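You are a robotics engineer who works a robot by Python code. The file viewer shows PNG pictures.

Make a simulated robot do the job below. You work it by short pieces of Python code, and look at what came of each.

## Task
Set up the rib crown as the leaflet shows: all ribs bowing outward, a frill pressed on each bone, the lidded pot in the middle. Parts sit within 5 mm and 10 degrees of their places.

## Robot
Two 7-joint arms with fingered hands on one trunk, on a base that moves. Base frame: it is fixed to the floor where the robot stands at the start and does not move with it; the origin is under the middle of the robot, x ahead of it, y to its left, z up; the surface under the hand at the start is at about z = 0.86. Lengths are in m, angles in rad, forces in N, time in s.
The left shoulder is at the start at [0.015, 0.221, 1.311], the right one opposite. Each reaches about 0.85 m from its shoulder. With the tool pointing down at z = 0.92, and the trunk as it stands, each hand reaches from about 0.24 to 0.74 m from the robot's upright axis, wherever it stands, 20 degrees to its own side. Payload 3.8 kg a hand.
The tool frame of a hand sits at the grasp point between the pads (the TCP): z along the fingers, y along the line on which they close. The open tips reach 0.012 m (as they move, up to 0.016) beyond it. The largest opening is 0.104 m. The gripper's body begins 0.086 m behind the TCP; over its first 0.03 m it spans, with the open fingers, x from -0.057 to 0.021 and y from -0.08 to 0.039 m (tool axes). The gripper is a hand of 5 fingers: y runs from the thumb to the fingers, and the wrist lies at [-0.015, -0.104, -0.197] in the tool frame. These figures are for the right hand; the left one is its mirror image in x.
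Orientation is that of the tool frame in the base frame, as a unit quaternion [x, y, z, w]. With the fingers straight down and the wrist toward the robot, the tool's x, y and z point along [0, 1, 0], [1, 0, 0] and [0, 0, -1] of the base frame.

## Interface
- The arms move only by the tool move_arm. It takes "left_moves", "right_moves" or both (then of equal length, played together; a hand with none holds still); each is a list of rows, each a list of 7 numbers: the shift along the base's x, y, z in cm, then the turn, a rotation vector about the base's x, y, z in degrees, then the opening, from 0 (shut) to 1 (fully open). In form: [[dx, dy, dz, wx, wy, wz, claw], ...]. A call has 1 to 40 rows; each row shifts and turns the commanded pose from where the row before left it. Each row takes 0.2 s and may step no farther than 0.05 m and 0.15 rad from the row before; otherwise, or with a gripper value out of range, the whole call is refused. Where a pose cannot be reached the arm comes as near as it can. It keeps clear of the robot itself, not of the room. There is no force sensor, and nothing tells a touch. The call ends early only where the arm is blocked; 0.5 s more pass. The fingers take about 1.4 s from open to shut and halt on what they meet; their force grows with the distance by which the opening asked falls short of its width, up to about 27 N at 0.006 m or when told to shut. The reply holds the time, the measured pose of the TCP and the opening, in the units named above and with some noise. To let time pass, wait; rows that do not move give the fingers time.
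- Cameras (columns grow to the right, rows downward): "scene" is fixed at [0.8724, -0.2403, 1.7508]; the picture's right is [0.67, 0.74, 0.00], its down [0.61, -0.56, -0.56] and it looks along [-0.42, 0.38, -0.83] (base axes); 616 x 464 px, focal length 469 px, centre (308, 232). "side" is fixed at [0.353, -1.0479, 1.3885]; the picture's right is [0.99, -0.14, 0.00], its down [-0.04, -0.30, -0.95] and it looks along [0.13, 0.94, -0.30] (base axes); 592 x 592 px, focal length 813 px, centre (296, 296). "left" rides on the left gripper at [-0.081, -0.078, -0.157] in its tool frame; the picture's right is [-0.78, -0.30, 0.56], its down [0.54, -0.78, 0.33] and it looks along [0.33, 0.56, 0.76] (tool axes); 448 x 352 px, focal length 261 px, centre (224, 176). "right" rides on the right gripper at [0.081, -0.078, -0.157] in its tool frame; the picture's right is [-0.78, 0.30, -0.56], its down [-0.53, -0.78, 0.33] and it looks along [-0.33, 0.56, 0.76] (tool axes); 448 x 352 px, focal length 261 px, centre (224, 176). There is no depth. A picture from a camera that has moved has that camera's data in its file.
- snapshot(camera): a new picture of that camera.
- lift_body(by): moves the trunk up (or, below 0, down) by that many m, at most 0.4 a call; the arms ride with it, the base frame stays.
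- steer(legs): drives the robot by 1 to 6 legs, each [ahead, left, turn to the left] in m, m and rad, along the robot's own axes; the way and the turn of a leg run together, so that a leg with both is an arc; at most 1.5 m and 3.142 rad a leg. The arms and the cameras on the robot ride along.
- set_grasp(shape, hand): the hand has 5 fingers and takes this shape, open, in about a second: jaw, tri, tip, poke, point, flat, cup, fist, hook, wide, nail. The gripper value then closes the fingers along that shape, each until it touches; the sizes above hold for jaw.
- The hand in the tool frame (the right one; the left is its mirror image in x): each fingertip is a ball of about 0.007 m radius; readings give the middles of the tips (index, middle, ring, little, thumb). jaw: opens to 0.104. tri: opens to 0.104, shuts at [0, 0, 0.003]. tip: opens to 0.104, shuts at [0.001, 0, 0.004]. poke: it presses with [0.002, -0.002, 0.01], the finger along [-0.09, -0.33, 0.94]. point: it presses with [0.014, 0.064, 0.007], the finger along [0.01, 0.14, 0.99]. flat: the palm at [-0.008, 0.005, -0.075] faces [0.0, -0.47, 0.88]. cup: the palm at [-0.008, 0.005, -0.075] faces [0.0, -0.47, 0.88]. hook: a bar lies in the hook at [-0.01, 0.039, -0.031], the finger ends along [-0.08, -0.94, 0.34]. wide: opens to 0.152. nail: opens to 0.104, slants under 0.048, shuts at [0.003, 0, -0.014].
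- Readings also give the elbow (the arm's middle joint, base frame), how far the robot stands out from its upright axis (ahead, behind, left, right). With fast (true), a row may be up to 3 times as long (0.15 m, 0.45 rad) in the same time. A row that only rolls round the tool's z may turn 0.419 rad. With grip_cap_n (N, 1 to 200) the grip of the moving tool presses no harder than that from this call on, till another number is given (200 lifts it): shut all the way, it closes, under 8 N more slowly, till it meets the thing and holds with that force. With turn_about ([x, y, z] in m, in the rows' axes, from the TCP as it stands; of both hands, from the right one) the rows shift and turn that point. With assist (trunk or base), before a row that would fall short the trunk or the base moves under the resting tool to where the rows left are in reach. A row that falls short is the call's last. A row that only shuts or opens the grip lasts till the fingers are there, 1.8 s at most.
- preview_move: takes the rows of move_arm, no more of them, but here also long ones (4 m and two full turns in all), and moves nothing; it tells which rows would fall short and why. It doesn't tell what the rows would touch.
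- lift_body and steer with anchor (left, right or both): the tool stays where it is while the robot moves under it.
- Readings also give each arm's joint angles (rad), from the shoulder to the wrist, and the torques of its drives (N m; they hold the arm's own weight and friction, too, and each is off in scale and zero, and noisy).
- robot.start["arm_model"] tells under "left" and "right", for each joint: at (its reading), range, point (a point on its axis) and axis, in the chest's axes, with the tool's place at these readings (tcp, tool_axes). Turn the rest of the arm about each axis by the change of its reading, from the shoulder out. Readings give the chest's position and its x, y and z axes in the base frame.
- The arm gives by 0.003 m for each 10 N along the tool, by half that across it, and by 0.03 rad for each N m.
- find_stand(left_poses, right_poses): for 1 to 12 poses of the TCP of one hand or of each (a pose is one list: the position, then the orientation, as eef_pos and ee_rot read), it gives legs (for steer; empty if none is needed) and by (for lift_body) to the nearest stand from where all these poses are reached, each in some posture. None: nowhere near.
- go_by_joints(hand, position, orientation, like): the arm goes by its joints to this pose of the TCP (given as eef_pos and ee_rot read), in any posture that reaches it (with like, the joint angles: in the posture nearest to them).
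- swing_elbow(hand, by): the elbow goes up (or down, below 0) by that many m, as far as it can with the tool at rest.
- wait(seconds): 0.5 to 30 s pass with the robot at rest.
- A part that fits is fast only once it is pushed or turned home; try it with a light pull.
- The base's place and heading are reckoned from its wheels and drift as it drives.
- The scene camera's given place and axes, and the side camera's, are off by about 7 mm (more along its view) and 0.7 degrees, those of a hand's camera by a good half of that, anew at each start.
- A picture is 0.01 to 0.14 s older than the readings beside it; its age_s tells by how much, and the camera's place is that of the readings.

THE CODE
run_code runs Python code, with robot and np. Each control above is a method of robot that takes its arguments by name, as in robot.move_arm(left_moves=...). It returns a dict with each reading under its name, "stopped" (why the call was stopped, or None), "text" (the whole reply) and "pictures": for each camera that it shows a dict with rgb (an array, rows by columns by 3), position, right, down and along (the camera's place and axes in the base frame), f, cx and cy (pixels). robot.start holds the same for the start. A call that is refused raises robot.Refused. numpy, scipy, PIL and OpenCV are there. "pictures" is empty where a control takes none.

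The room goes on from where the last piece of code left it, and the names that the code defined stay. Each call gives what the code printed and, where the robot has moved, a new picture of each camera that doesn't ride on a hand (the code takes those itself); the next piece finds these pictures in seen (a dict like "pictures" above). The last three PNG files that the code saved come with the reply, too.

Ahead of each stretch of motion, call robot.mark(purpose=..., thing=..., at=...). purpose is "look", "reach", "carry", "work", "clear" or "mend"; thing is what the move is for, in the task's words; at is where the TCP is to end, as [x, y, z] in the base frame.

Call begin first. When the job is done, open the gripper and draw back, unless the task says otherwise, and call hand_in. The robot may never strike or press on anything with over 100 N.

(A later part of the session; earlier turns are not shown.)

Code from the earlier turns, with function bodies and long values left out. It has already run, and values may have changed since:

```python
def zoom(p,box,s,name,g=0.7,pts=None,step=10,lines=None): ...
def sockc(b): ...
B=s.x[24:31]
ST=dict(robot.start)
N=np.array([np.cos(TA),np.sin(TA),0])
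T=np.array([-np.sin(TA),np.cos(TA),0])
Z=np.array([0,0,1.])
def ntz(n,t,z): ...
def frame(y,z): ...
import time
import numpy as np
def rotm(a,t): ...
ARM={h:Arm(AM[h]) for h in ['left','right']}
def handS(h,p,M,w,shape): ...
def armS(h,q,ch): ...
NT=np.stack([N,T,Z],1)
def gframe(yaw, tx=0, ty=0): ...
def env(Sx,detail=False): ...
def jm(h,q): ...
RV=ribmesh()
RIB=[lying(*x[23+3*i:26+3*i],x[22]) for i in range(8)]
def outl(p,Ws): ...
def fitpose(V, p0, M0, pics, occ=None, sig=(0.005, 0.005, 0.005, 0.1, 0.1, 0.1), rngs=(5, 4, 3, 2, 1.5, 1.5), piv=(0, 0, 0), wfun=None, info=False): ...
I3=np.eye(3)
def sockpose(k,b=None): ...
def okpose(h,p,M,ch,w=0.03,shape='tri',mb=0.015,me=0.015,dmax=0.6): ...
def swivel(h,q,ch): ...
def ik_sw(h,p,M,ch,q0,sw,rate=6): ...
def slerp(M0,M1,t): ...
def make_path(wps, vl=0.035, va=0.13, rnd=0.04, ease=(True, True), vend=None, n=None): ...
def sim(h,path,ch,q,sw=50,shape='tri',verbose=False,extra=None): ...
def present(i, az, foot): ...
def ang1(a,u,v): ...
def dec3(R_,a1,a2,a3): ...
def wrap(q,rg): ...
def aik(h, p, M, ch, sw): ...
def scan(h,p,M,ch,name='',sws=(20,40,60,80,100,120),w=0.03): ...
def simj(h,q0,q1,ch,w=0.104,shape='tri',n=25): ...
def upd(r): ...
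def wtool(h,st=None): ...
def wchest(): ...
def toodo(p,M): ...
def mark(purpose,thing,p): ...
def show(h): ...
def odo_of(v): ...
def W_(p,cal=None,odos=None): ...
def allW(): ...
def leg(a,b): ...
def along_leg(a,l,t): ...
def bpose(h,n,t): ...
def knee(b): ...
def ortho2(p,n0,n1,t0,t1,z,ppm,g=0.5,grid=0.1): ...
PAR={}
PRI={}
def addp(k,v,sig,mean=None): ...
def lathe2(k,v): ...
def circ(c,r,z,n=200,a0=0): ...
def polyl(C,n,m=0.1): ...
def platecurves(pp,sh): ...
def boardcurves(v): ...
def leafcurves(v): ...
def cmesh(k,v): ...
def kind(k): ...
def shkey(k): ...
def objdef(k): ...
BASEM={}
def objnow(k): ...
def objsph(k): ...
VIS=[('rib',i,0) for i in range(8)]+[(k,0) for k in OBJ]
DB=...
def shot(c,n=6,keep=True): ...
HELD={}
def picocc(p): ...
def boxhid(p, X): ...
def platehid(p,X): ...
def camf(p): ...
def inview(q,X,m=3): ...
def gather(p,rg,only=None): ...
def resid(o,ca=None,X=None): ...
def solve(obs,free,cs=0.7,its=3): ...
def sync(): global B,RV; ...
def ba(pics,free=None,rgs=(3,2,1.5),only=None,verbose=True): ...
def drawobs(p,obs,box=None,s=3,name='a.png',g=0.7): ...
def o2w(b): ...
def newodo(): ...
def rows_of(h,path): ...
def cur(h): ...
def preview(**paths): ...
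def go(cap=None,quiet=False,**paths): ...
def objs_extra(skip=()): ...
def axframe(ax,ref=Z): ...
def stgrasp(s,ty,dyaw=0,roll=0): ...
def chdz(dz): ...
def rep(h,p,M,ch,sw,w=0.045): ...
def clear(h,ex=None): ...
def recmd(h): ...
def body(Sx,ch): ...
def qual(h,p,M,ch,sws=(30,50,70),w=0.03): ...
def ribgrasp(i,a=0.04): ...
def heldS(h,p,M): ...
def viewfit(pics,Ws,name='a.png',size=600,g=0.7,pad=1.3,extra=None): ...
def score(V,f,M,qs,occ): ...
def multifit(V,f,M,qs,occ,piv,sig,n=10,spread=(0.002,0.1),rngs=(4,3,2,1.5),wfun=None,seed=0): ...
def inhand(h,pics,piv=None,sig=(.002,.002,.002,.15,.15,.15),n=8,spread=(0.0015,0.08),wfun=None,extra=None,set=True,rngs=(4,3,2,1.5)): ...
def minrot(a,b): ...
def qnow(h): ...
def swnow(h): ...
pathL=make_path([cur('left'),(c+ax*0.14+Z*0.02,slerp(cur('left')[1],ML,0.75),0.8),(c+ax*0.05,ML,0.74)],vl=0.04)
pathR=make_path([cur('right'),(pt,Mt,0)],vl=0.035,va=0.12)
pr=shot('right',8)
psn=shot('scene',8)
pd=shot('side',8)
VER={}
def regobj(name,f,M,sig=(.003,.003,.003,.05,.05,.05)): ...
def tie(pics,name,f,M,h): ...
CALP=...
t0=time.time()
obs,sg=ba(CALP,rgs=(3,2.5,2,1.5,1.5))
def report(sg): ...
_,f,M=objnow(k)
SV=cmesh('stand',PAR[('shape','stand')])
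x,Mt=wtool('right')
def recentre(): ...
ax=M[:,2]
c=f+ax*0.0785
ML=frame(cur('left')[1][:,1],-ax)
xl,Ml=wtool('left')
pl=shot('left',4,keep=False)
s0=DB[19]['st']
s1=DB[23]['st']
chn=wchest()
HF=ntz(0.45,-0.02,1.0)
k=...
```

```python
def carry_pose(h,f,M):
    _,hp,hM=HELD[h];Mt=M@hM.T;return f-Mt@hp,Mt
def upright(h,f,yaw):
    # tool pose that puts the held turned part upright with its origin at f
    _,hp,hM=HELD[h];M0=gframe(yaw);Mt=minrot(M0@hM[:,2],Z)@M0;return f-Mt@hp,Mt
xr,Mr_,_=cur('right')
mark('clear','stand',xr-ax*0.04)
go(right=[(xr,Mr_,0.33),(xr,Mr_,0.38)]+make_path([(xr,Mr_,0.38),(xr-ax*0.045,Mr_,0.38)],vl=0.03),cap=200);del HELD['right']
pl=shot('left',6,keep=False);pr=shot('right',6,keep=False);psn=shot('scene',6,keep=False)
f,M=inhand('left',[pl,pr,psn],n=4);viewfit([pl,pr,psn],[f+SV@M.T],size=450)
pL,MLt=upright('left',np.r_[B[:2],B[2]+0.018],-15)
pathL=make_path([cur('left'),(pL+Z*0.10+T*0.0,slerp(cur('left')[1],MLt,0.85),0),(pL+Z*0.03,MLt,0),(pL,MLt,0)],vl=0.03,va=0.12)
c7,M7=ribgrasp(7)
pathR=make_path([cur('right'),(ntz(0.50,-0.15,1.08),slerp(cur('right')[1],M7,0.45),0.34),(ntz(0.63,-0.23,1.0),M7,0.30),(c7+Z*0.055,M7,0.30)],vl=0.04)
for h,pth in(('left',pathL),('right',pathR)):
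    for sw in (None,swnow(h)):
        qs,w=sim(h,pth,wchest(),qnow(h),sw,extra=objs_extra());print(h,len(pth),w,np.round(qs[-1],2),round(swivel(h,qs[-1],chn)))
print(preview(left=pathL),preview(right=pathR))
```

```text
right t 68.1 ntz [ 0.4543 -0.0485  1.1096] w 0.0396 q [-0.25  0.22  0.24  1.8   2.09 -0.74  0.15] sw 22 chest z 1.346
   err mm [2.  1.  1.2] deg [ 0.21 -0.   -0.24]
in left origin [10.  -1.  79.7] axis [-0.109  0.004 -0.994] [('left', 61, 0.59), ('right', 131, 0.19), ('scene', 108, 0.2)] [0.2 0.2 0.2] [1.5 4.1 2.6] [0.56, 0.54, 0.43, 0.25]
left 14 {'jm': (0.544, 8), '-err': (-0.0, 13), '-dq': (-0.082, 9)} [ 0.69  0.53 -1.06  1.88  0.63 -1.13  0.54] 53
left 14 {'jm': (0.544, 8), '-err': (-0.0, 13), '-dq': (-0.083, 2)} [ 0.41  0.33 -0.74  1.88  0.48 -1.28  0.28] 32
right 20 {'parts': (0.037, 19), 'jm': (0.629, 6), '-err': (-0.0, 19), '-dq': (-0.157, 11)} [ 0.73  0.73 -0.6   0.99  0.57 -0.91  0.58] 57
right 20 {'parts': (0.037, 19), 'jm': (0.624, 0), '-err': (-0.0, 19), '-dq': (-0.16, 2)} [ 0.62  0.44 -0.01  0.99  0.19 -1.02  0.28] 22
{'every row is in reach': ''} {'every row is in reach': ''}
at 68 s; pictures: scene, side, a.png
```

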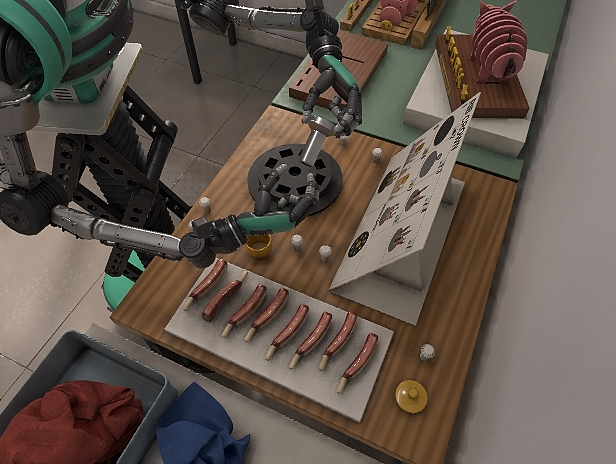

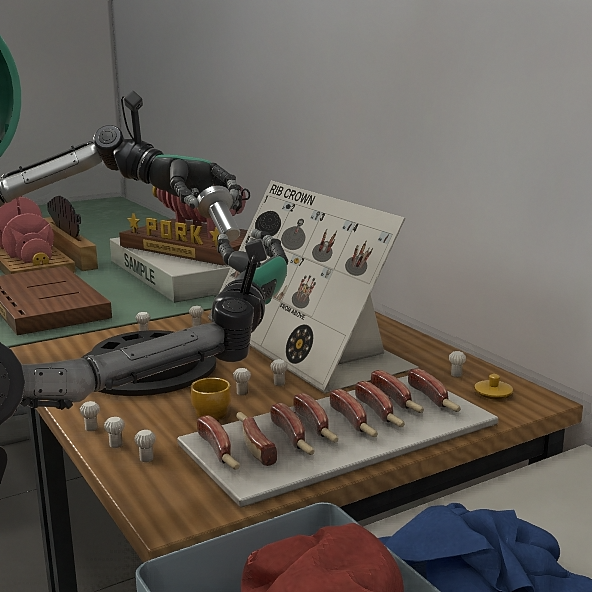

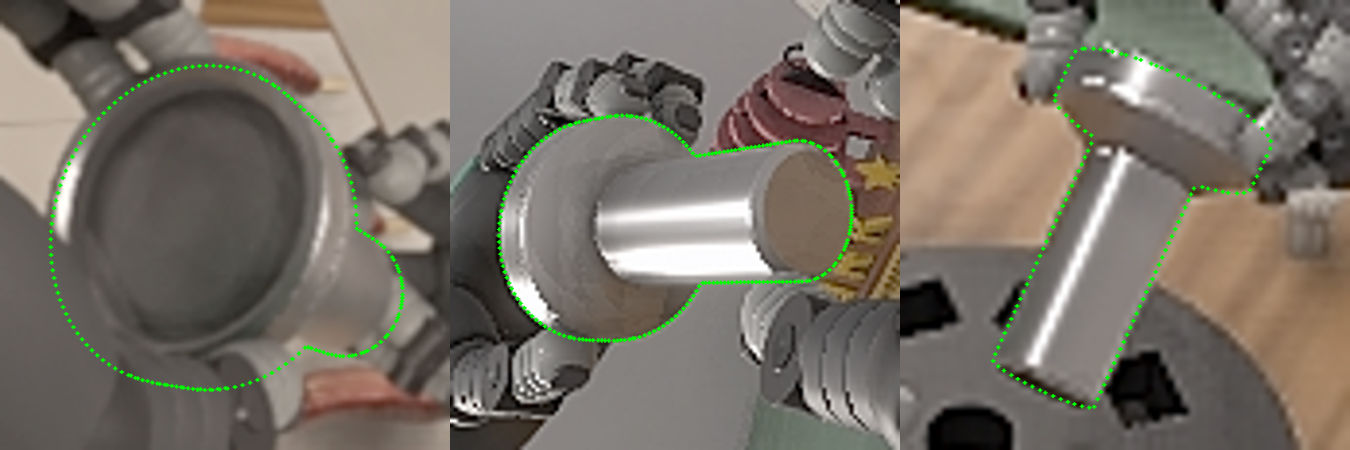

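```python
mark('carry','stand',pL);go(left=pathL,right=pathR,cap=200)
pr=shot('right',8);pl=shot('left',8);psn=shot('scene',8);pd=shot('side',8)
f,M=inhand('left',[pl,psn,pd],n=6)
k=tie([pr,pl,psn,pd],'stand',f,M,'left');CALP+=[pr,pl,psn,pd]
obs,sg=ba(CALP,rgs=(3,2,1.5));report(sg);recentre()
_,f,M=objnow(k);x,Mt=wtool('left');HELD['left']=('stand',Mt.T@(f-x),Mt.T@M);print('foot-hole',(f-B[:3])@NT*1000,'axis',M[:,2]@NT)
drawobs(pl,obs,name='a.png',s=3);drawobs(pr,obs,name='b.png',s=3);viewfit([psn,pd],[f+SV@M.T],'c.png',extra=circ(B,0.0146,B[2],60)[0],pad=1.6)
```

```text
left t 73.3 ntz [0.3588 0.1292 0.9963] w 0.0425 q [ 0.68  0.52 -1.04  1.88  0.63 -1.13  0.52] sw 52 chest z 1.3462
   err mm [0.6 1.6 1.6] deg [-0.21 -0.16 -0.01]
right t 73.3 ntz [ 0.6812 -0.2225  0.9453] w 0.0319 q [ 0.71  0.72 -0.56  0.99  0.55 -0.92  0.58] sw 55 chest z 1.3462
   err mm [ 2.2  1.1 -0.1] deg [ 0.22 -0.14 -0.2 ]
in left origin [ 4.3  0.2 80.5] axis [-0.062 -0.008 -0.998] [('left', 92, 0.31), ('scene', 55, 0.2), ('side', 97, 0.17)] [0.3 0.2 0.3] [0.3 0.4 4.4] [0.55, 0.55, 0.55, 0.55, 0.54]
scene 0.0 1539 med 0.16 | side 0.0 2054 med 0.15 | left 0.0 543 med 0.19 | right 0.0 981 med 0.21 | right 6.9 256 med 0.28 | right 13.8 249 med 0.32 | left 13.8 37 med 0.42 | right 23.8 263 med 0.20 | right 58.9 145 med 0.22 | left 58.9 93 med 0.16 | right 62.6 195 med 0.24 | left 62.6 488 med 0.31 | scene 62.6 1523 med 0.16 | side 62.6 1458 med 0.17 | right 73.3 458 med 0.33 | left 73.3 841 med 0.21 | scene 73.3 1475 med 0.13 | side 73.3 1879 med 0.16 | 
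('cal', 'scene') [-0.9 -1.7 -1.2  6.3  0.9 -5.1] [0.8 0.8 0.6 0.7 0.7 0.5]
zr [888.1] [0.3]
ribshape [ -0.2   1.5   5.9  12.1  16.2  20.8   7.3   9.8   9.6   9.5   8.3   5.7   8.   13.   14.7  14.6  12.6   7.7  21.3   4.4 130.4 100.5] 
zt [861.8] [0.3]
('shape', 'stand') [66.  69.7 82.1 82.  14.9 14.7 28.7 28.6 27. ] 
('shape', 'pot') [ 8.7 17.3 25.6 41.5 45.1 21.9 22.  26.7 28.2 26.1 26. ] 
('shape', 'lid') [ 4.5  8.6  9.4 11.  11.  24.7 29.6 15.  21.7 29.2 29.2 12.   6.4  7.9  6.9] 
('shape', 'frill') [18.4 19.4 26.1 31.1 34.2 38.4  8.7  9.1  9.2 12.7 13.4 12.   8.7] 
('plate', 0) [ 279.7  257.4 -377.9] [0.4 0.2 1.6]
plateshape [897.   63.8  23.4  31.3  14.7  89.7 117.5 873. ] [0.3 0.1 0.2 0.2 0.3 0.1 0.1 0.4]
board [ 294.9  713.  -340.2 -151.6  872.     5.2] [0.4 0.5 0.6 0.4 0.3 1.3]
leaf [553.1  90.5 865.7 527.   10.8 420.4 300.8] [0.4 0.2 0.3 1.  0.7 0.3 0.3]
('cal', 'side') [ 2.3 -5.3 -1.1  0.1  1.3  8.5] [0.8 0.6 0.7 0.4 0.5 0.3]
('cal', 'left') [ 1.5 -3.5 -6.2 -3.   1.8  6.2] [0.4 0.3 0.3 0.5 0.7 0.3]
('odo', 0) [ 0. -0. -0.] [0. 0. 0.]
('cal', 'right') [ 2.5  1.5 -0.1  2.9  1.5 -2.6] [0.3 0.4 0.3 0.6 0.5 0.4]
('odo', 1) [-0.8 -1.2  4. ] [0.2 0.5 0.8]
('odo', 2) [-0.1 -1.   6.6] [0.2 0.6 0.9]
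('odo', 3) [0.3 0.4 2.4] [0.2 0.3 0.5]
foot-hole [-0.071  -4.0885 19.0694] axis [0.0065 0.0528 0.9986]
at 73 s; pictures: scene, side, a.png, b.png, c.png
```

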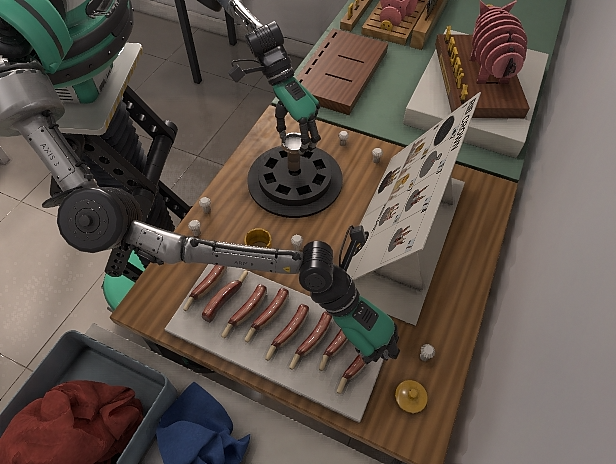

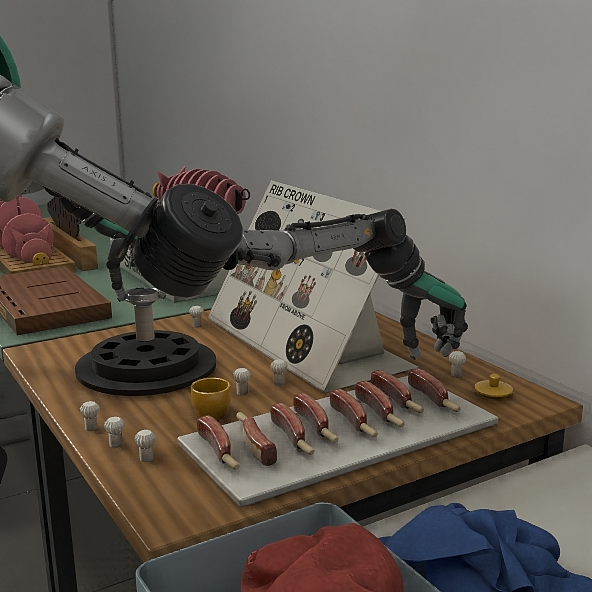

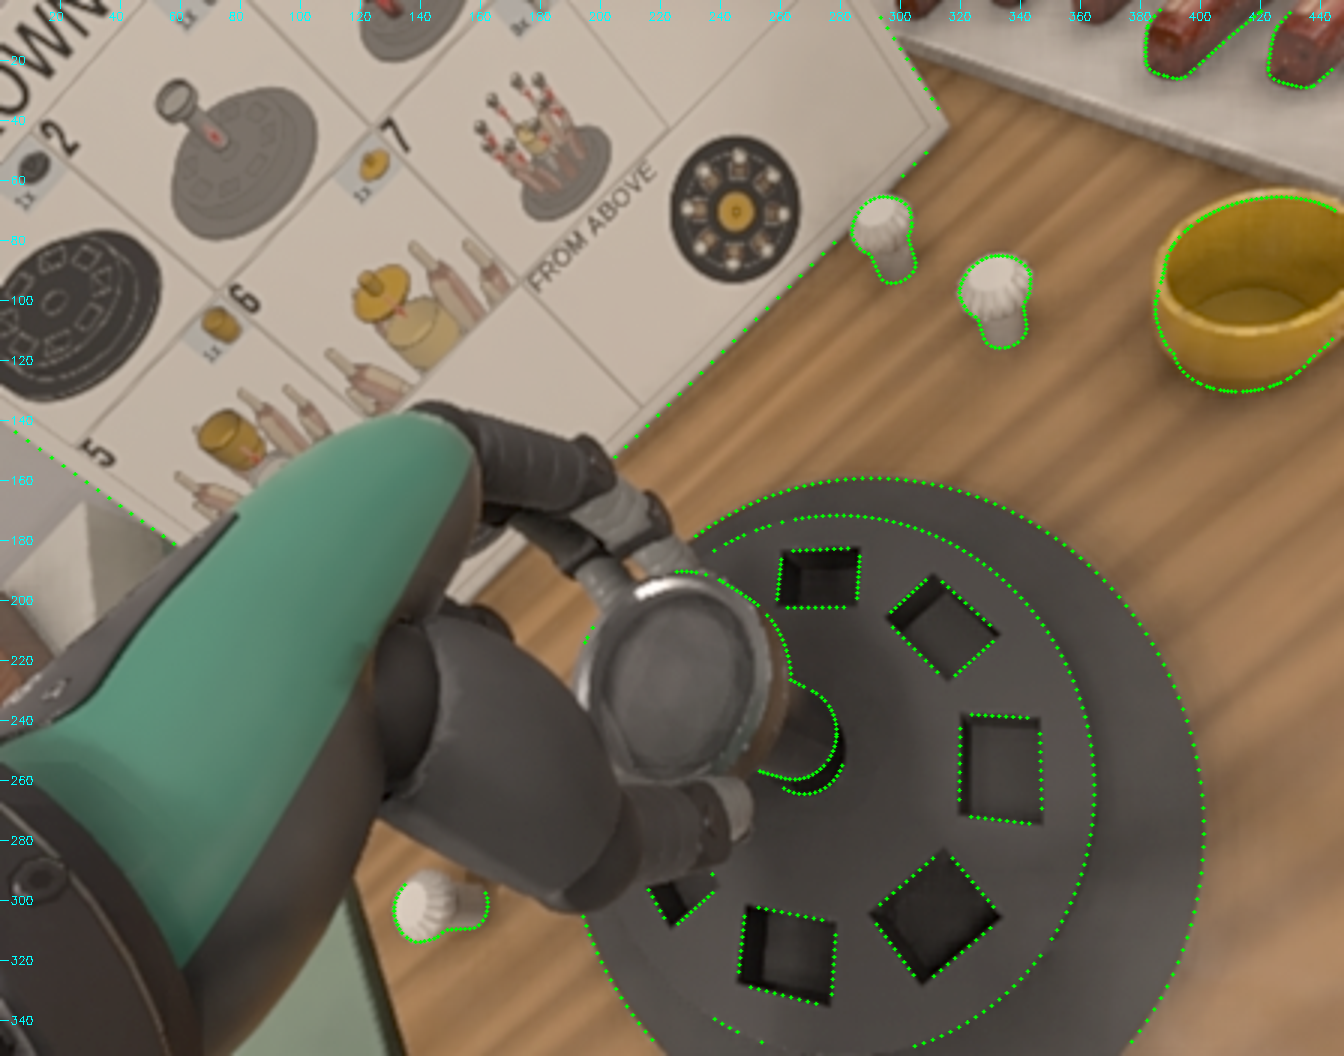

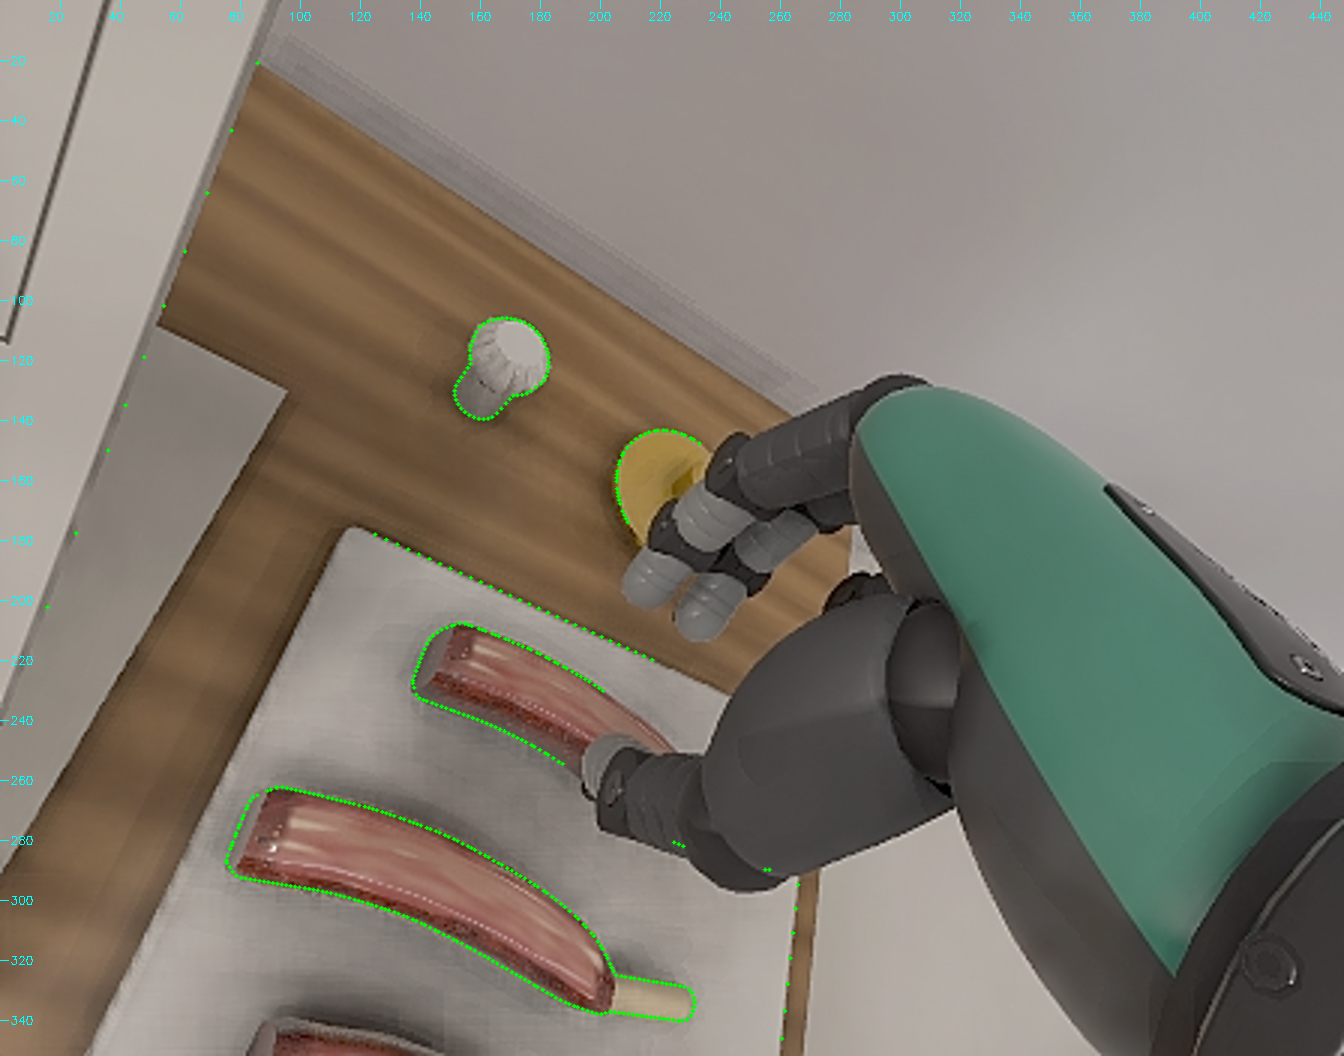

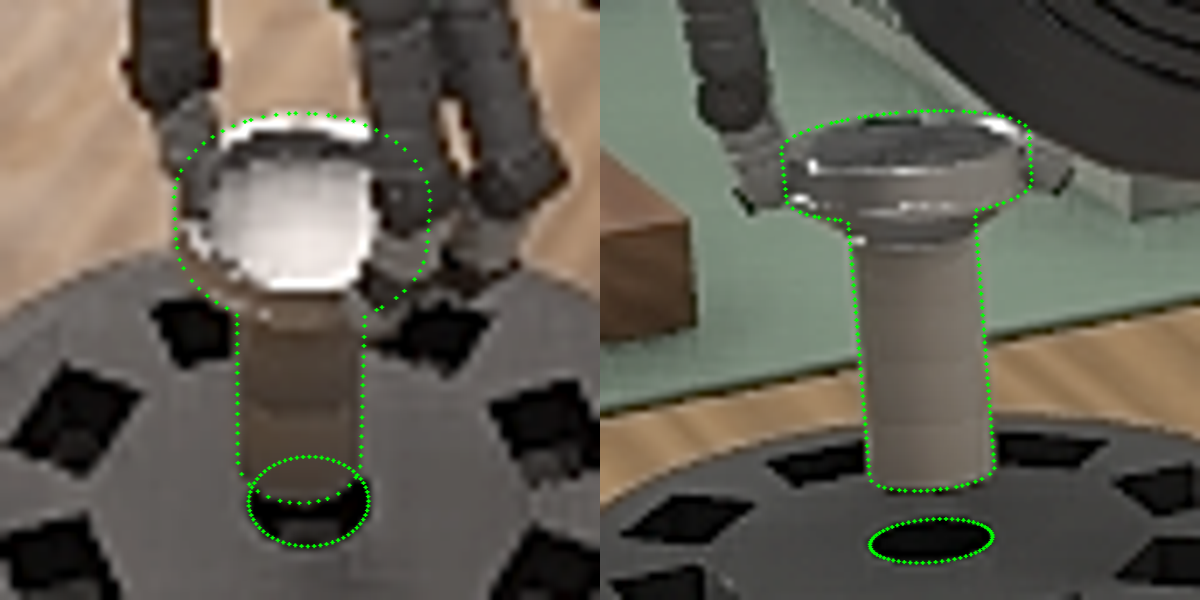

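```python
print(ST['left_fingertips'])
def aim(h,f,M,ft,Mt):
    # tool pose that takes the held part from pose (f,M) to (ft,Mt); from the measured tool pose
    x,Mh=wtool(h);Rr=Mt@M.T;return ft+Rr@(x-f),Rr@Mh
recmd('left')
pL,MLt=aim('left',f,M,B[:3]+Z*0.004,minrot(M[:,2],Z)@M)
mark('carry','stand',pL);go(left=make_path([cur('left'),(pL+Z*0.006,MLt,0),(pL,MLt,0)],vl=0.012,rnd=0.005))
pl=shot('left',10);psn=shot('scene',10);pd=shot('side',10)
f,M=inhand('left',[pl,psn,pd],n=3,sig=(.001,.001,.001,.05,.05,.001));print('foot-hole',(f-B[:3])@NT*1000,'axis',M[:,2]@NT,ST['left_fingertips'])
viewfit([pl,psn,pd],[f+SV[:30]@M.T],'a.png',size=500,extra=circ(B,0.0147,B[2],40)[0],pad=1.6,g=0.5)
```

```text
[[-0.0096, 0.0298, 0.0038], [0.0077, 0.0312, 0.0042], [0.0257, -0.0044, -0.0653], [0.0368, -0.0069, -0.0709], [0.001, -0.0338, 0.0025]]
left t 74.1 ntz [0.3594 0.1309 0.9802] w 0.0421 q [ 0.67  0.51 -1.07  1.87  0.56 -1.14  0.53] sw 52 chest z 1.3461
   err mm [ 1.   1.5 -1.2] deg [ 0.15 -0.11 -0.02]
in left origin [ 0.7 -1.6 78.6] axis [-0.029  0.011 -1.   ] [('left', 100, 0.44), ('scene', 56, 0.45), ('side', 110, 0.34)] [0.2 0.2 0.2] [0.3 0.3 0.1] [0.51, 0.51, 0.5]
foot-hole [-0.5395 -1.1478  4.6765] axis [0.0156 0.0247 0.9996] [[-0.0096, 0.0298, 0.0038], [0.0077, 0.0312, 0.0042], [0.0257, -0.0044, -0.0653], [0.0368, -0.0069, -0.0709], [0.001, -0.0338, 0.0025]]
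at 74 s; pictures: scene, side, a.png
```

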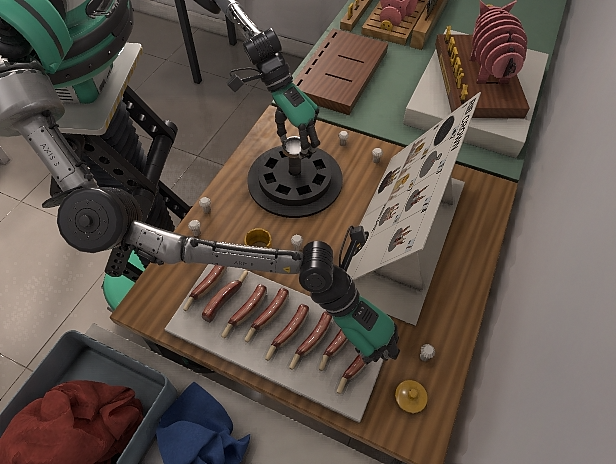

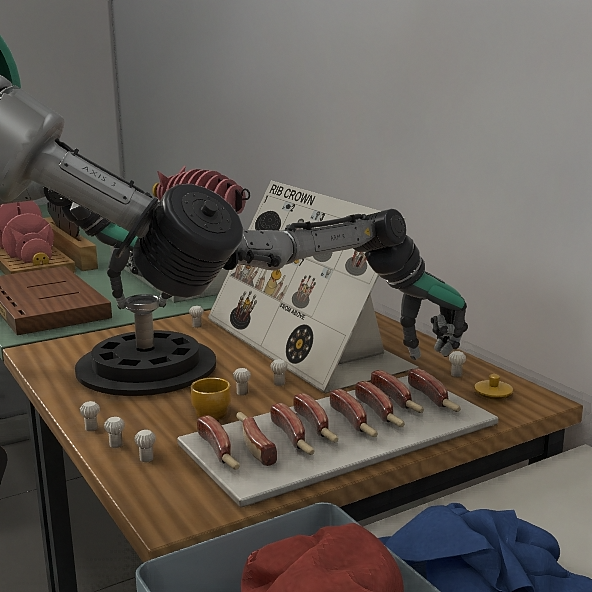

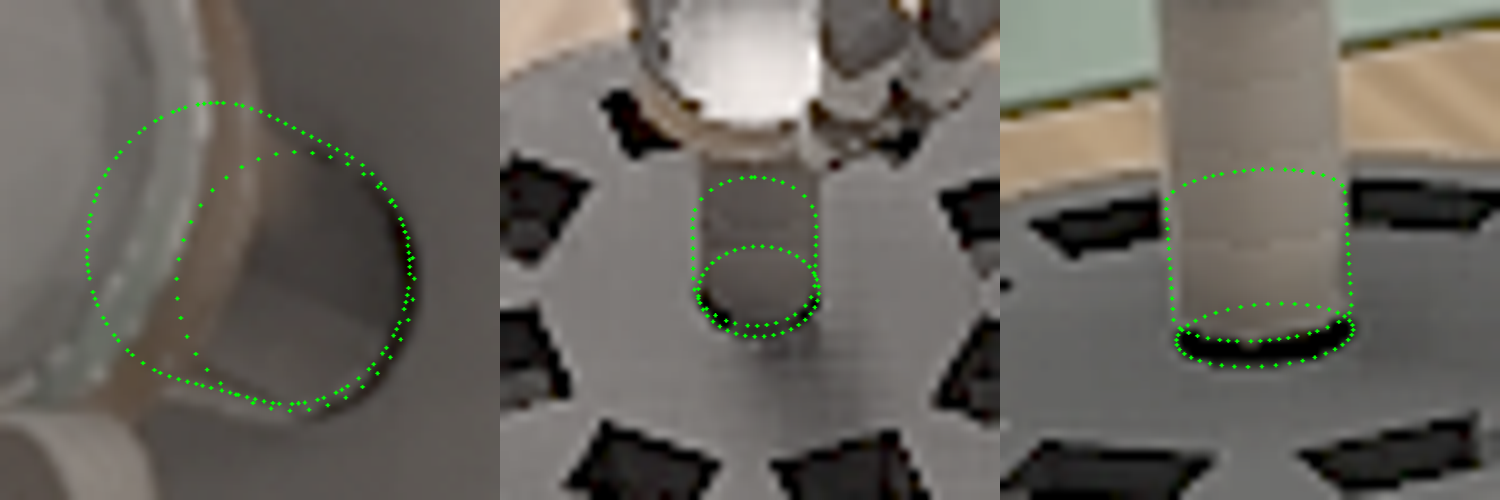

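```python
def wrench(h,t0,t1=None):
    # force and moment that the arm puts on the world, from the change of drive torques
    t1=np.array(ST[h+'_joint torques']) if t1 is None else t1;x,M,Pj,A=ARM[h].fk(qnow(h),wchest());J=np.vstack([np.cross(A,x-Pj).T,A.T]);Wt=np.diag([1,1,1,1.5,4,4,6.])
    w=np.linalg.lstsq(Wt@J.T,Wt@(t1-t0),rcond=None)[0];return np.round(w[:3]@NT,1),np.round(w[3:]@NT,2)
def tq(h): return np.array(ST[h+'_joint torques'])
x0,M0,_=cur('left');tq0=tq('left');x1=x0+N*0.0003+T*0.0006
mark('work','stand',x1-Z*0.028)
go(left=[(x1-Z*d,M0,0) for d in(0.002,0.005,0.008,0.012)]);print(wrench('left',tq0),ST['left_fingertips'])
pd=shot('side',6,keep=False);pl=shot('left',6,keep=False);psn=shot('scene',6,keep=False);x,Mt=wtool('left');f=x+Mt@HELD['left'][1];M=Mt@HELD['left'][2]
viewfit([pl,psn,pd],[f+SV@M.T],'a.png',size=500,extra=circ(B,0.0147,B[2],40)[0],pad=1.3,g=0.5)
```

```text
left t 75.4 ntz [0.3588 0.1303 0.968 ] w 0.0428 q [ 0.65  0.51 -1.08  1.84  0.55 -1.1   0.53] sw 52 chest z 1.3462
   err mm [ 0.1  0.4 -1.4] deg [ 0.05 -0.17 -0.09]
(array([-0.1, -0.1, -0.3]), array([ 0.06,  0.04, -0.03])) [[-0.008, 0.0316, 0.0044], [0.0091, 0.0306, 0.0042], [0.0257, -0.0044, -0.0653], [0.0368, -0.0069, -0.0709], [-0.0011, -0.0327, 0.0031]]
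at 75 s; pictures: scene, side, a.png
```

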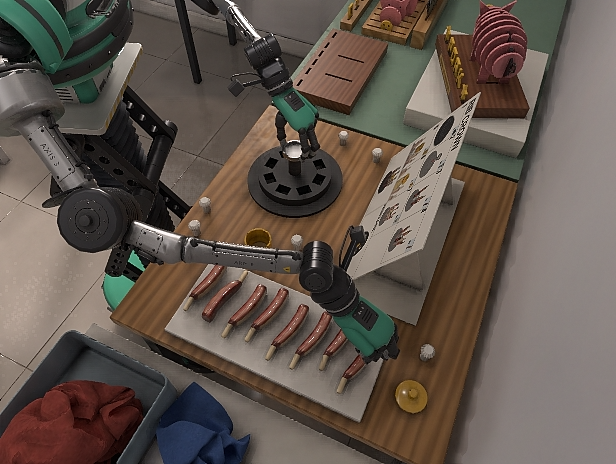

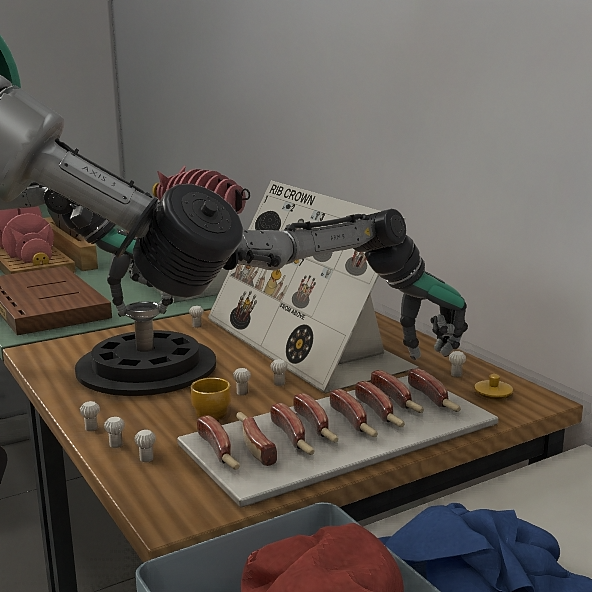

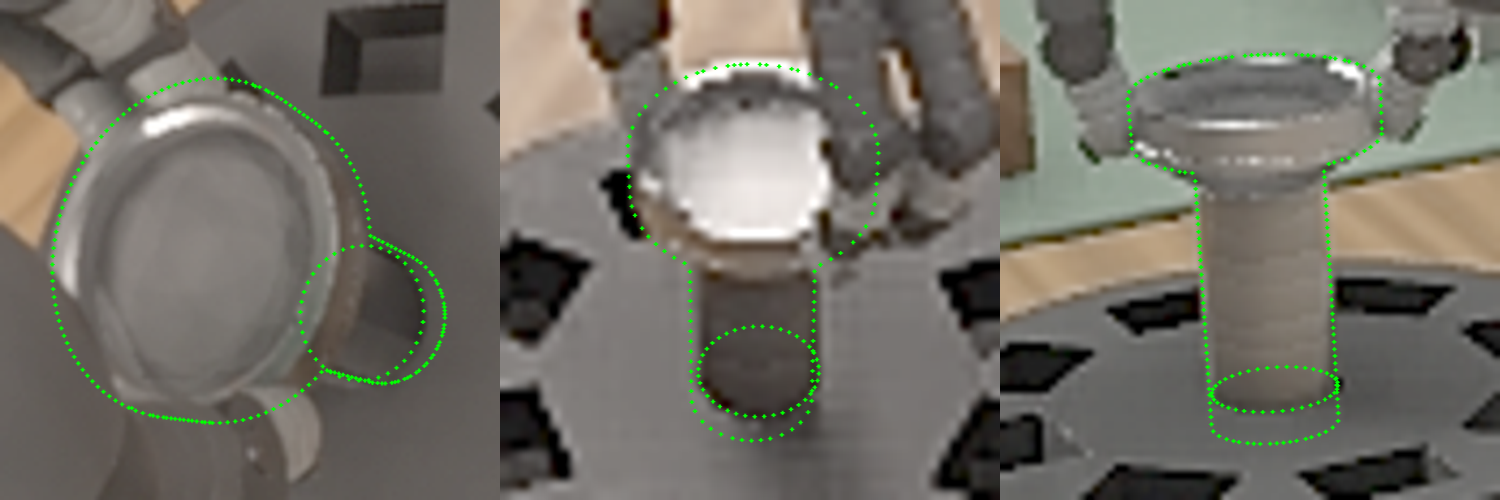

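```python
tq0=tq('left')
go(left=[(x1-Z*d,M0,0) for d in(0.016,0.020,0.024,0.027)]);print(wrench('left',tq0))
go(left=[(x1-Z*d,M0,0) for d in(0.029,0.031)]);print(wrench('left',tq0),ST['left_fingertips'])
pd=shot('side',6,keep=False);pl=shot('left',6,keep=False);psn=shot('scene',6,keep=False)
def platesph():
    g=np.array([[x,y] for x in np.arange(-0.09,0.091,0.008) for y in np.arange(-0.09,0.091,0.008) if x*x+y*y<0.0075]);return np.c_[g+B[:2],np.full(len(g),B[2]-0.0065),np.full(len(g),0.0065)]
f,M=inhand('left',[pl,psn,pd],n=3,sig=(.002,.002,.003,.03,.03,.001),extra=platesph());print('foot-hole',(f-B[:3])@NT*1000,'axis',M[:,2]@NT)
viewfit([pl,psn,pd],[f+SV@M.T],'a.png',size=500,pad=1.3,g=0.5)
```

```text
left t 76.5 ntz [0.3584 0.1296 0.9542] w 0.0428 q [ 0.63  0.5  -1.09  1.82  0.53 -1.07  0.52] sw 52 chest z 1.3462
   err mm [-0.3 -0.4 -0.2] deg [ 0.05 -0.17 -0.09]
(array([-1.5,  0.6,  0.6]), array([-0.05, -0.07,  0.04]))
left t 77.1 ntz [0.3587 0.1297 0.9543] w 0.0427 q [ 0.65  0.5  -1.11  1.81  0.53 -1.06  0.54] sw 53 chest z 1.3467
   err mm [ 0.  -0.3  3.9] deg [-0.05 -0.21 -0.02]
(array([ 0.8,  0.3, -7.3]), array([-0.2 , -0.11, -0.02])) [[-0.0075, 0.0298, 0.0041], [0.0091, 0.0306, 0.0042], [0.0257, -0.0044, -0.0653], [0.0368, -0.0069, -0.0709], [-0.0011, -0.0327, 0.0031]]
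in left origin [ 3.  -0.2 79.2] axis [-0.051  0.003 -0.999] [('left', 46, 0.4), ('scene', 30, 0.16), ('side', 71, 0.28)] [0.3 0.3 0.3] [0.5 0.5 0.1] [0.5, 0.48, 0.47]
foot-hole [  0.7771  -0.781  -21.9927] axis [0.0009 0.0093 1.    ]
at 77 s; pictures: scene, side, a.png
```

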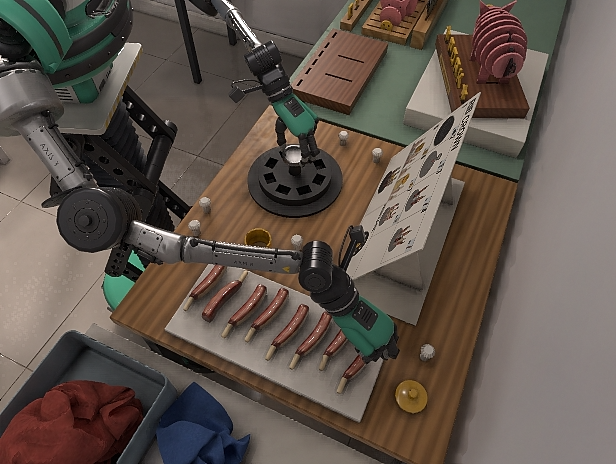

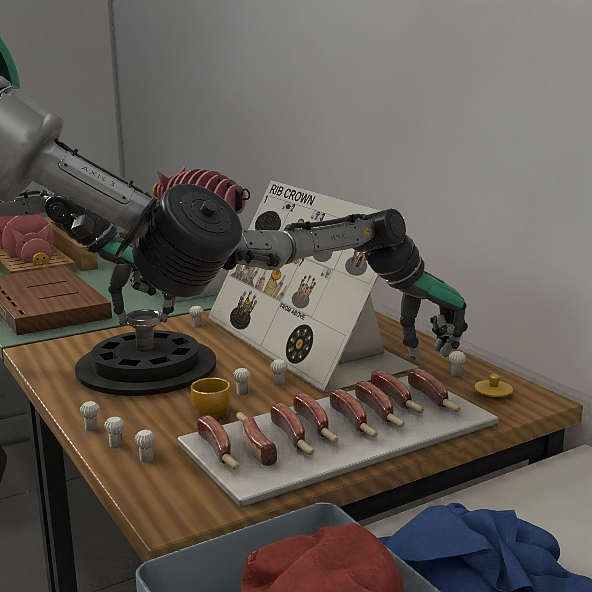

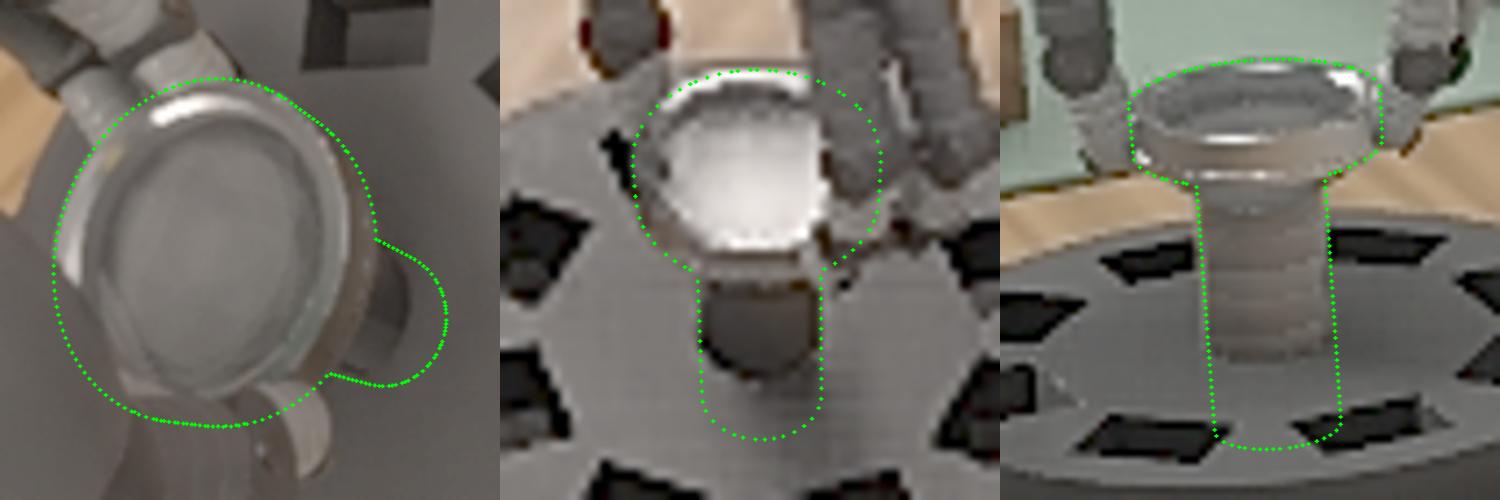

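```python
mark('work','stand',x1-Z*0.027)
go(left=[(x1-Z*d,M0,0) for d in(0.034,0.037)]);print(wrench('left',tq0))
go(left=[(x1-Z*d,M0,0) for d in(0.031,0.026,0.0235)]);print(wrench('left',tq0))
```

```text
left t 78.0 ntz [0.3587 0.1285 0.9526] w 0.0428 q [ 0.64  0.5  -1.11  1.81  0.52 -1.06  0.54] sw 53 chest z 1.3456
   err mm [-0.  -1.4  8.2] deg [ 0.35 -0.78 -0.  ]
(array([  2.2,  -0.3, -16.5]), array([-0.1 ,  0.26, -0.16]))
left t 78.9 ntz [0.3598 0.1305 0.9569] w 0.0424 q [ 0.65  0.5  -1.1   1.82  0.53 -1.08  0.54] sw 53 chest z 1.345
   err mm [ 1.1  0.6 -1. ] deg [ 0.25 -0.06 -0.02]
(array([1.3, 0.2, 1.6]), array([ 0.06,  0.64, -0.13]))
at 79 s; pictures: scene, side
```

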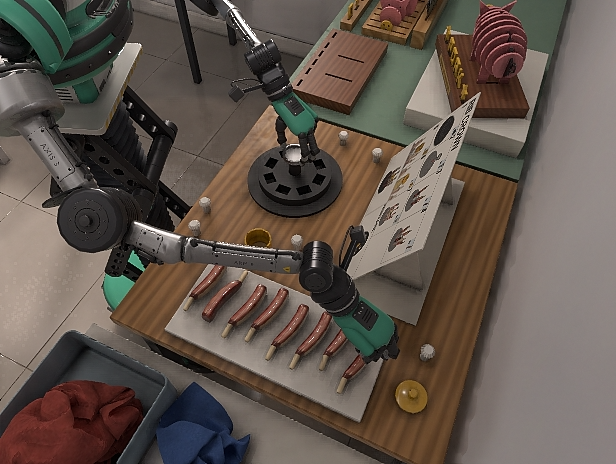

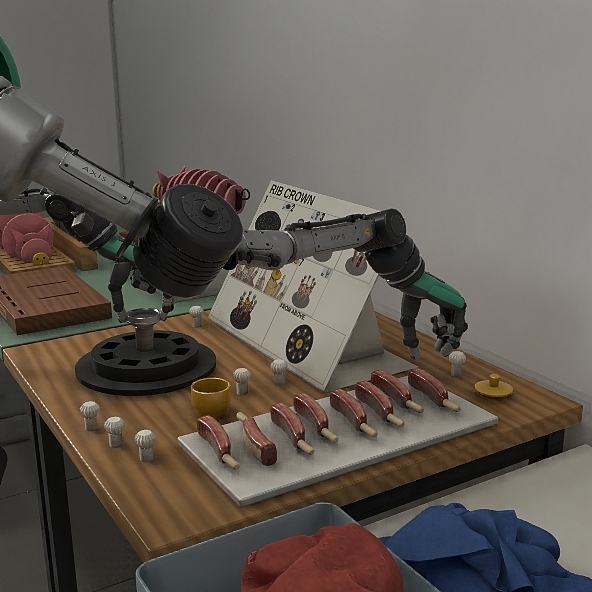

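```python
pd=shot('side',10,keep=False);pl=shot('left',10,keep=False);psn=shot('scene',10,keep=False)
f,M=inhand('left',[pl,psn,pd],n=3,sig=(.002,.002,.003,.03,.03,.001),extra=platesph());print('foot-hole',(f-B[:3])@NT*1000,'axis',M[:,2]@NT)
Cs=sockc(B).reshape(8,4,3);pts=np.vstack([polyl(c-Z*d,8)[0] for c in Cs for d in(0.022,)])
zoom(W_(pl),(230,150,400,352),6,'a.png',g=0.4,pts=pts)
```

```text
in left origin [ 2.9 -0.9 80. ] axis [-0.035 -0.013 -0.999] [('left', 53, 0.28), ('scene', 32, 0.31), ('side', 75, 0.32)] [0.3 0.2 0.3] [0.5 0.5 0.1] [0.53, 0.53, 0.52]
foot-hole [  0.9819   0.4724 -20.1111] axis [-0.0079  0.0232  0.9997]
at 79 s; pictures: a.png
```

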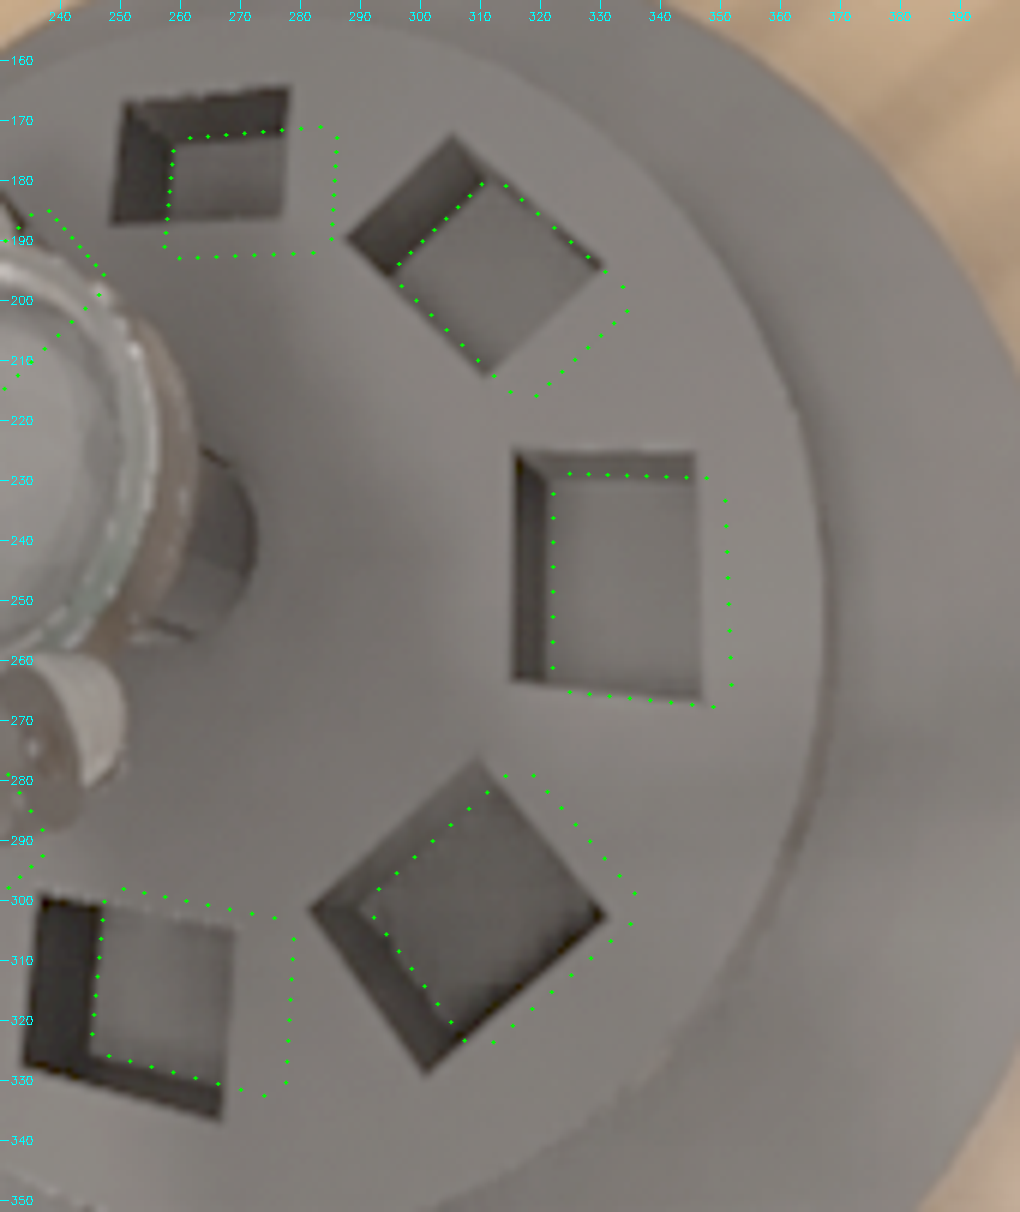

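```python
mark('clear','stand',x1+Z*0.01)
go(left=[(x1-Z*0.027,M0,0),(x1-Z*0.029,M0,0)],quiet=True);print(wrench('left',tq0))
go(left=[(x1-Z*0.028,M0,0.66),(x1-Z*0.028,M0,0.70)]+make_path([(x1-Z*0.028,M0,0.70),(x1+Z*0.01,M0,0.70)],vl=0.03));del HELD['left']
pd=shot('side',8);pl=shot('left',8);psn=shot('scene',8)
SV=cmesh('stand',PAR[('shape','stand')])
f,M,st_,sg=fitpose(SV,B[:3]-Z*0.022,I3,[W_(p) for p in(pl,psn,pd)],np.vstack([picocc(pl),platesph()]),info=True,piv=(0,0,0.07),sig=(.002,.002,.002,.03,.03,.001),rngs=(3,2,1.5));print('stand',(f-B[:3])@NT*1000,M[:,2]@NT,st_)
k=regobj('stand',f,M);VIS.append(k)
for p in(pd,pl,psn): p['vis']=list(VIS)
chn=wchest();ZS=B[2]-0.022
def ribS(f,M):
    V=RV[::6];c=V.mean(1);return np.c_[f+c@M.T,np.linalg.norm(V-c[:,None],axis=-1).max(1)]
ALLR=np.vstack([ribS(sockpose(k)[0]-Z*0.022,sockpose(k)[1]) for k in range(8)])
def dsph(A_,B_): return float((np.linalg.norm(A_[:,None,:3]-B_[None,:,:3],axis=-1)-A_[:,None,3]-B_[None,:,3]).min())
def marg(h,p,M,sw=50,w=0.03,obst=None):
    Q=aik(h,p,M,chn,sw)
    if not Q: return -1,None
    q=Q[0];a=armS(h,q,chn);hs=handS(h,p,M,w,'tri');al=np.vstack([hs,a[5:]])
    m=min(jm(h,q),q[3]-0.55,abs(q[5])-0.25,(body(al,chn)-0.01)*10,(env(al)-0.01)*10,(dsph(al,obst)-0.005)*10 if obst is not None else 9)
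    return m,al
t0=time.time();HS=[(n,t,z) for n in(0.42,0.46,0.50) for t in(-0.10,-0.06,-0.02) for z in(1.0,1.035)]
def azM(az): o=rotm(Z,np.radians(az))@N;return np.stack([o,np.cross(Z,o),Z],1)
mS={k:{y:min(marg('left',np.r_[(sockpose(k)[0]+sockpose(k)[1][:,0]*0.0213)[:2],z],gframe(y))[0] for z in(0.997,1.14)) for y in range(-130,71,5)} for k in range(8)}
mL={H:{y:marg('left',ntz(*H)+Z*0.122,gframe(y))[0] for y in range(-110,51,5)} for H in HS}
def present(i,az,bone):
    Mr=azM(az);foot=bone-Mr[:,0]*0.0213;f,M=RIB[i];c,Mg=ribgrasp(i);return foot+Mr@(M.T@(c-f)),Mr@M.T@Mg
mR={(H,r):{az:marg('right',*present(1 if r else 4,az,ntz(*H)),obst=ALLR)[0] for az in(range(-30,76,5) if r else range(195,291,5))} for H in HS for r in(0,1)}
PLAN={}
for k in range(8):
  for r in(0,1):
    out=[]
    for H in HS:
        for az,m1 in mR[(H,r)].items():
            for y1,m2 in mL[H].items():
                y2=(k*45-az+y1+180)%360-180
                if y2 in mS[k]: m=min(m1,m2,mS[k][y2]);out.append((min(m,0.3)-0.0006*abs(y2-y1)+0.1*(m1+m2+mS[k][y2])/3,round(m,2),H,az,y1,y2))
    if out: PLAN[k,r]=max(out);print(k*45,r,PLAN[k,r][1:])
print(time.time()-t0)
```

```text
(array([-5.2,  3. , -1.8]), array([-0.41, -0.72,  0.06]))
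left t 81.9 ntz [0.3577 0.1297 0.9891] w 0.0736 q [ 0.68  0.51 -1.07  1.89  0.57 -1.16  0.54] sw 53 chest z 1.3451
   err mm [-1.  -0.3 -2.3] deg [ 0.46  0.04 -0.03]
stand [  0.8416  -1.8051 -24.0753] [-0.0089  0.0444  0.999 ] [('left', 67, 0.58), ('scene', 53, 0.63), ('side', 112, 0.39)]
0 0 (0.3, (0.42, -0.02, 1.035), 270, -85, 5)
0 1 (0.31, (0.42, -0.06, 1.0), 15, -35, -50)
45 0 (np.float64(0.18), (0.42, -0.06, 1.0), 290, -90, 25)
45 1 (0.42, (0.42, -0.02, 1.0), 45, -40, -40)
90 0 (0.09, (0.46, -0.02, 1.035), 205, 20, -95)
90 1 (0.37, (0.42, -0.02, 1.035), 60, -65, -35)
135 0 (0.25, (0.42, -0.02, 1.035), 240, 5, -100)
135 1 (0.26, (0.42, -0.02, 1.035), 65, -90, -20)
180 0 (0.3, (0.42, -0.06, 1.035), 230, -45, -95)
180 1 (0.13, (0.42, -0.02, 1.035), 70, -105, 5)
225 0 (0.3, (0.42, -0.06, 1.035), 235, -50, -60)
225 1 (np.float64(0.25), (0.42, -0.02, 1.0), -25, 10, -100)
270 0 (np.float64(0.32), (0.42, -0.02, 1.035), 270, -55, -55)
270 1 (0.31, (0.42, -0.02, 1.0), 10, 0, -100)
315 0 (np.float64(0.32), (0.42, -0.02, 1.035), 270, -75, -30)
315 1 (0.33, (0.42, -0.02, 1.0), 20, -5, -70)
8.702190637588501
at 82 s; pictures: scene, side
```

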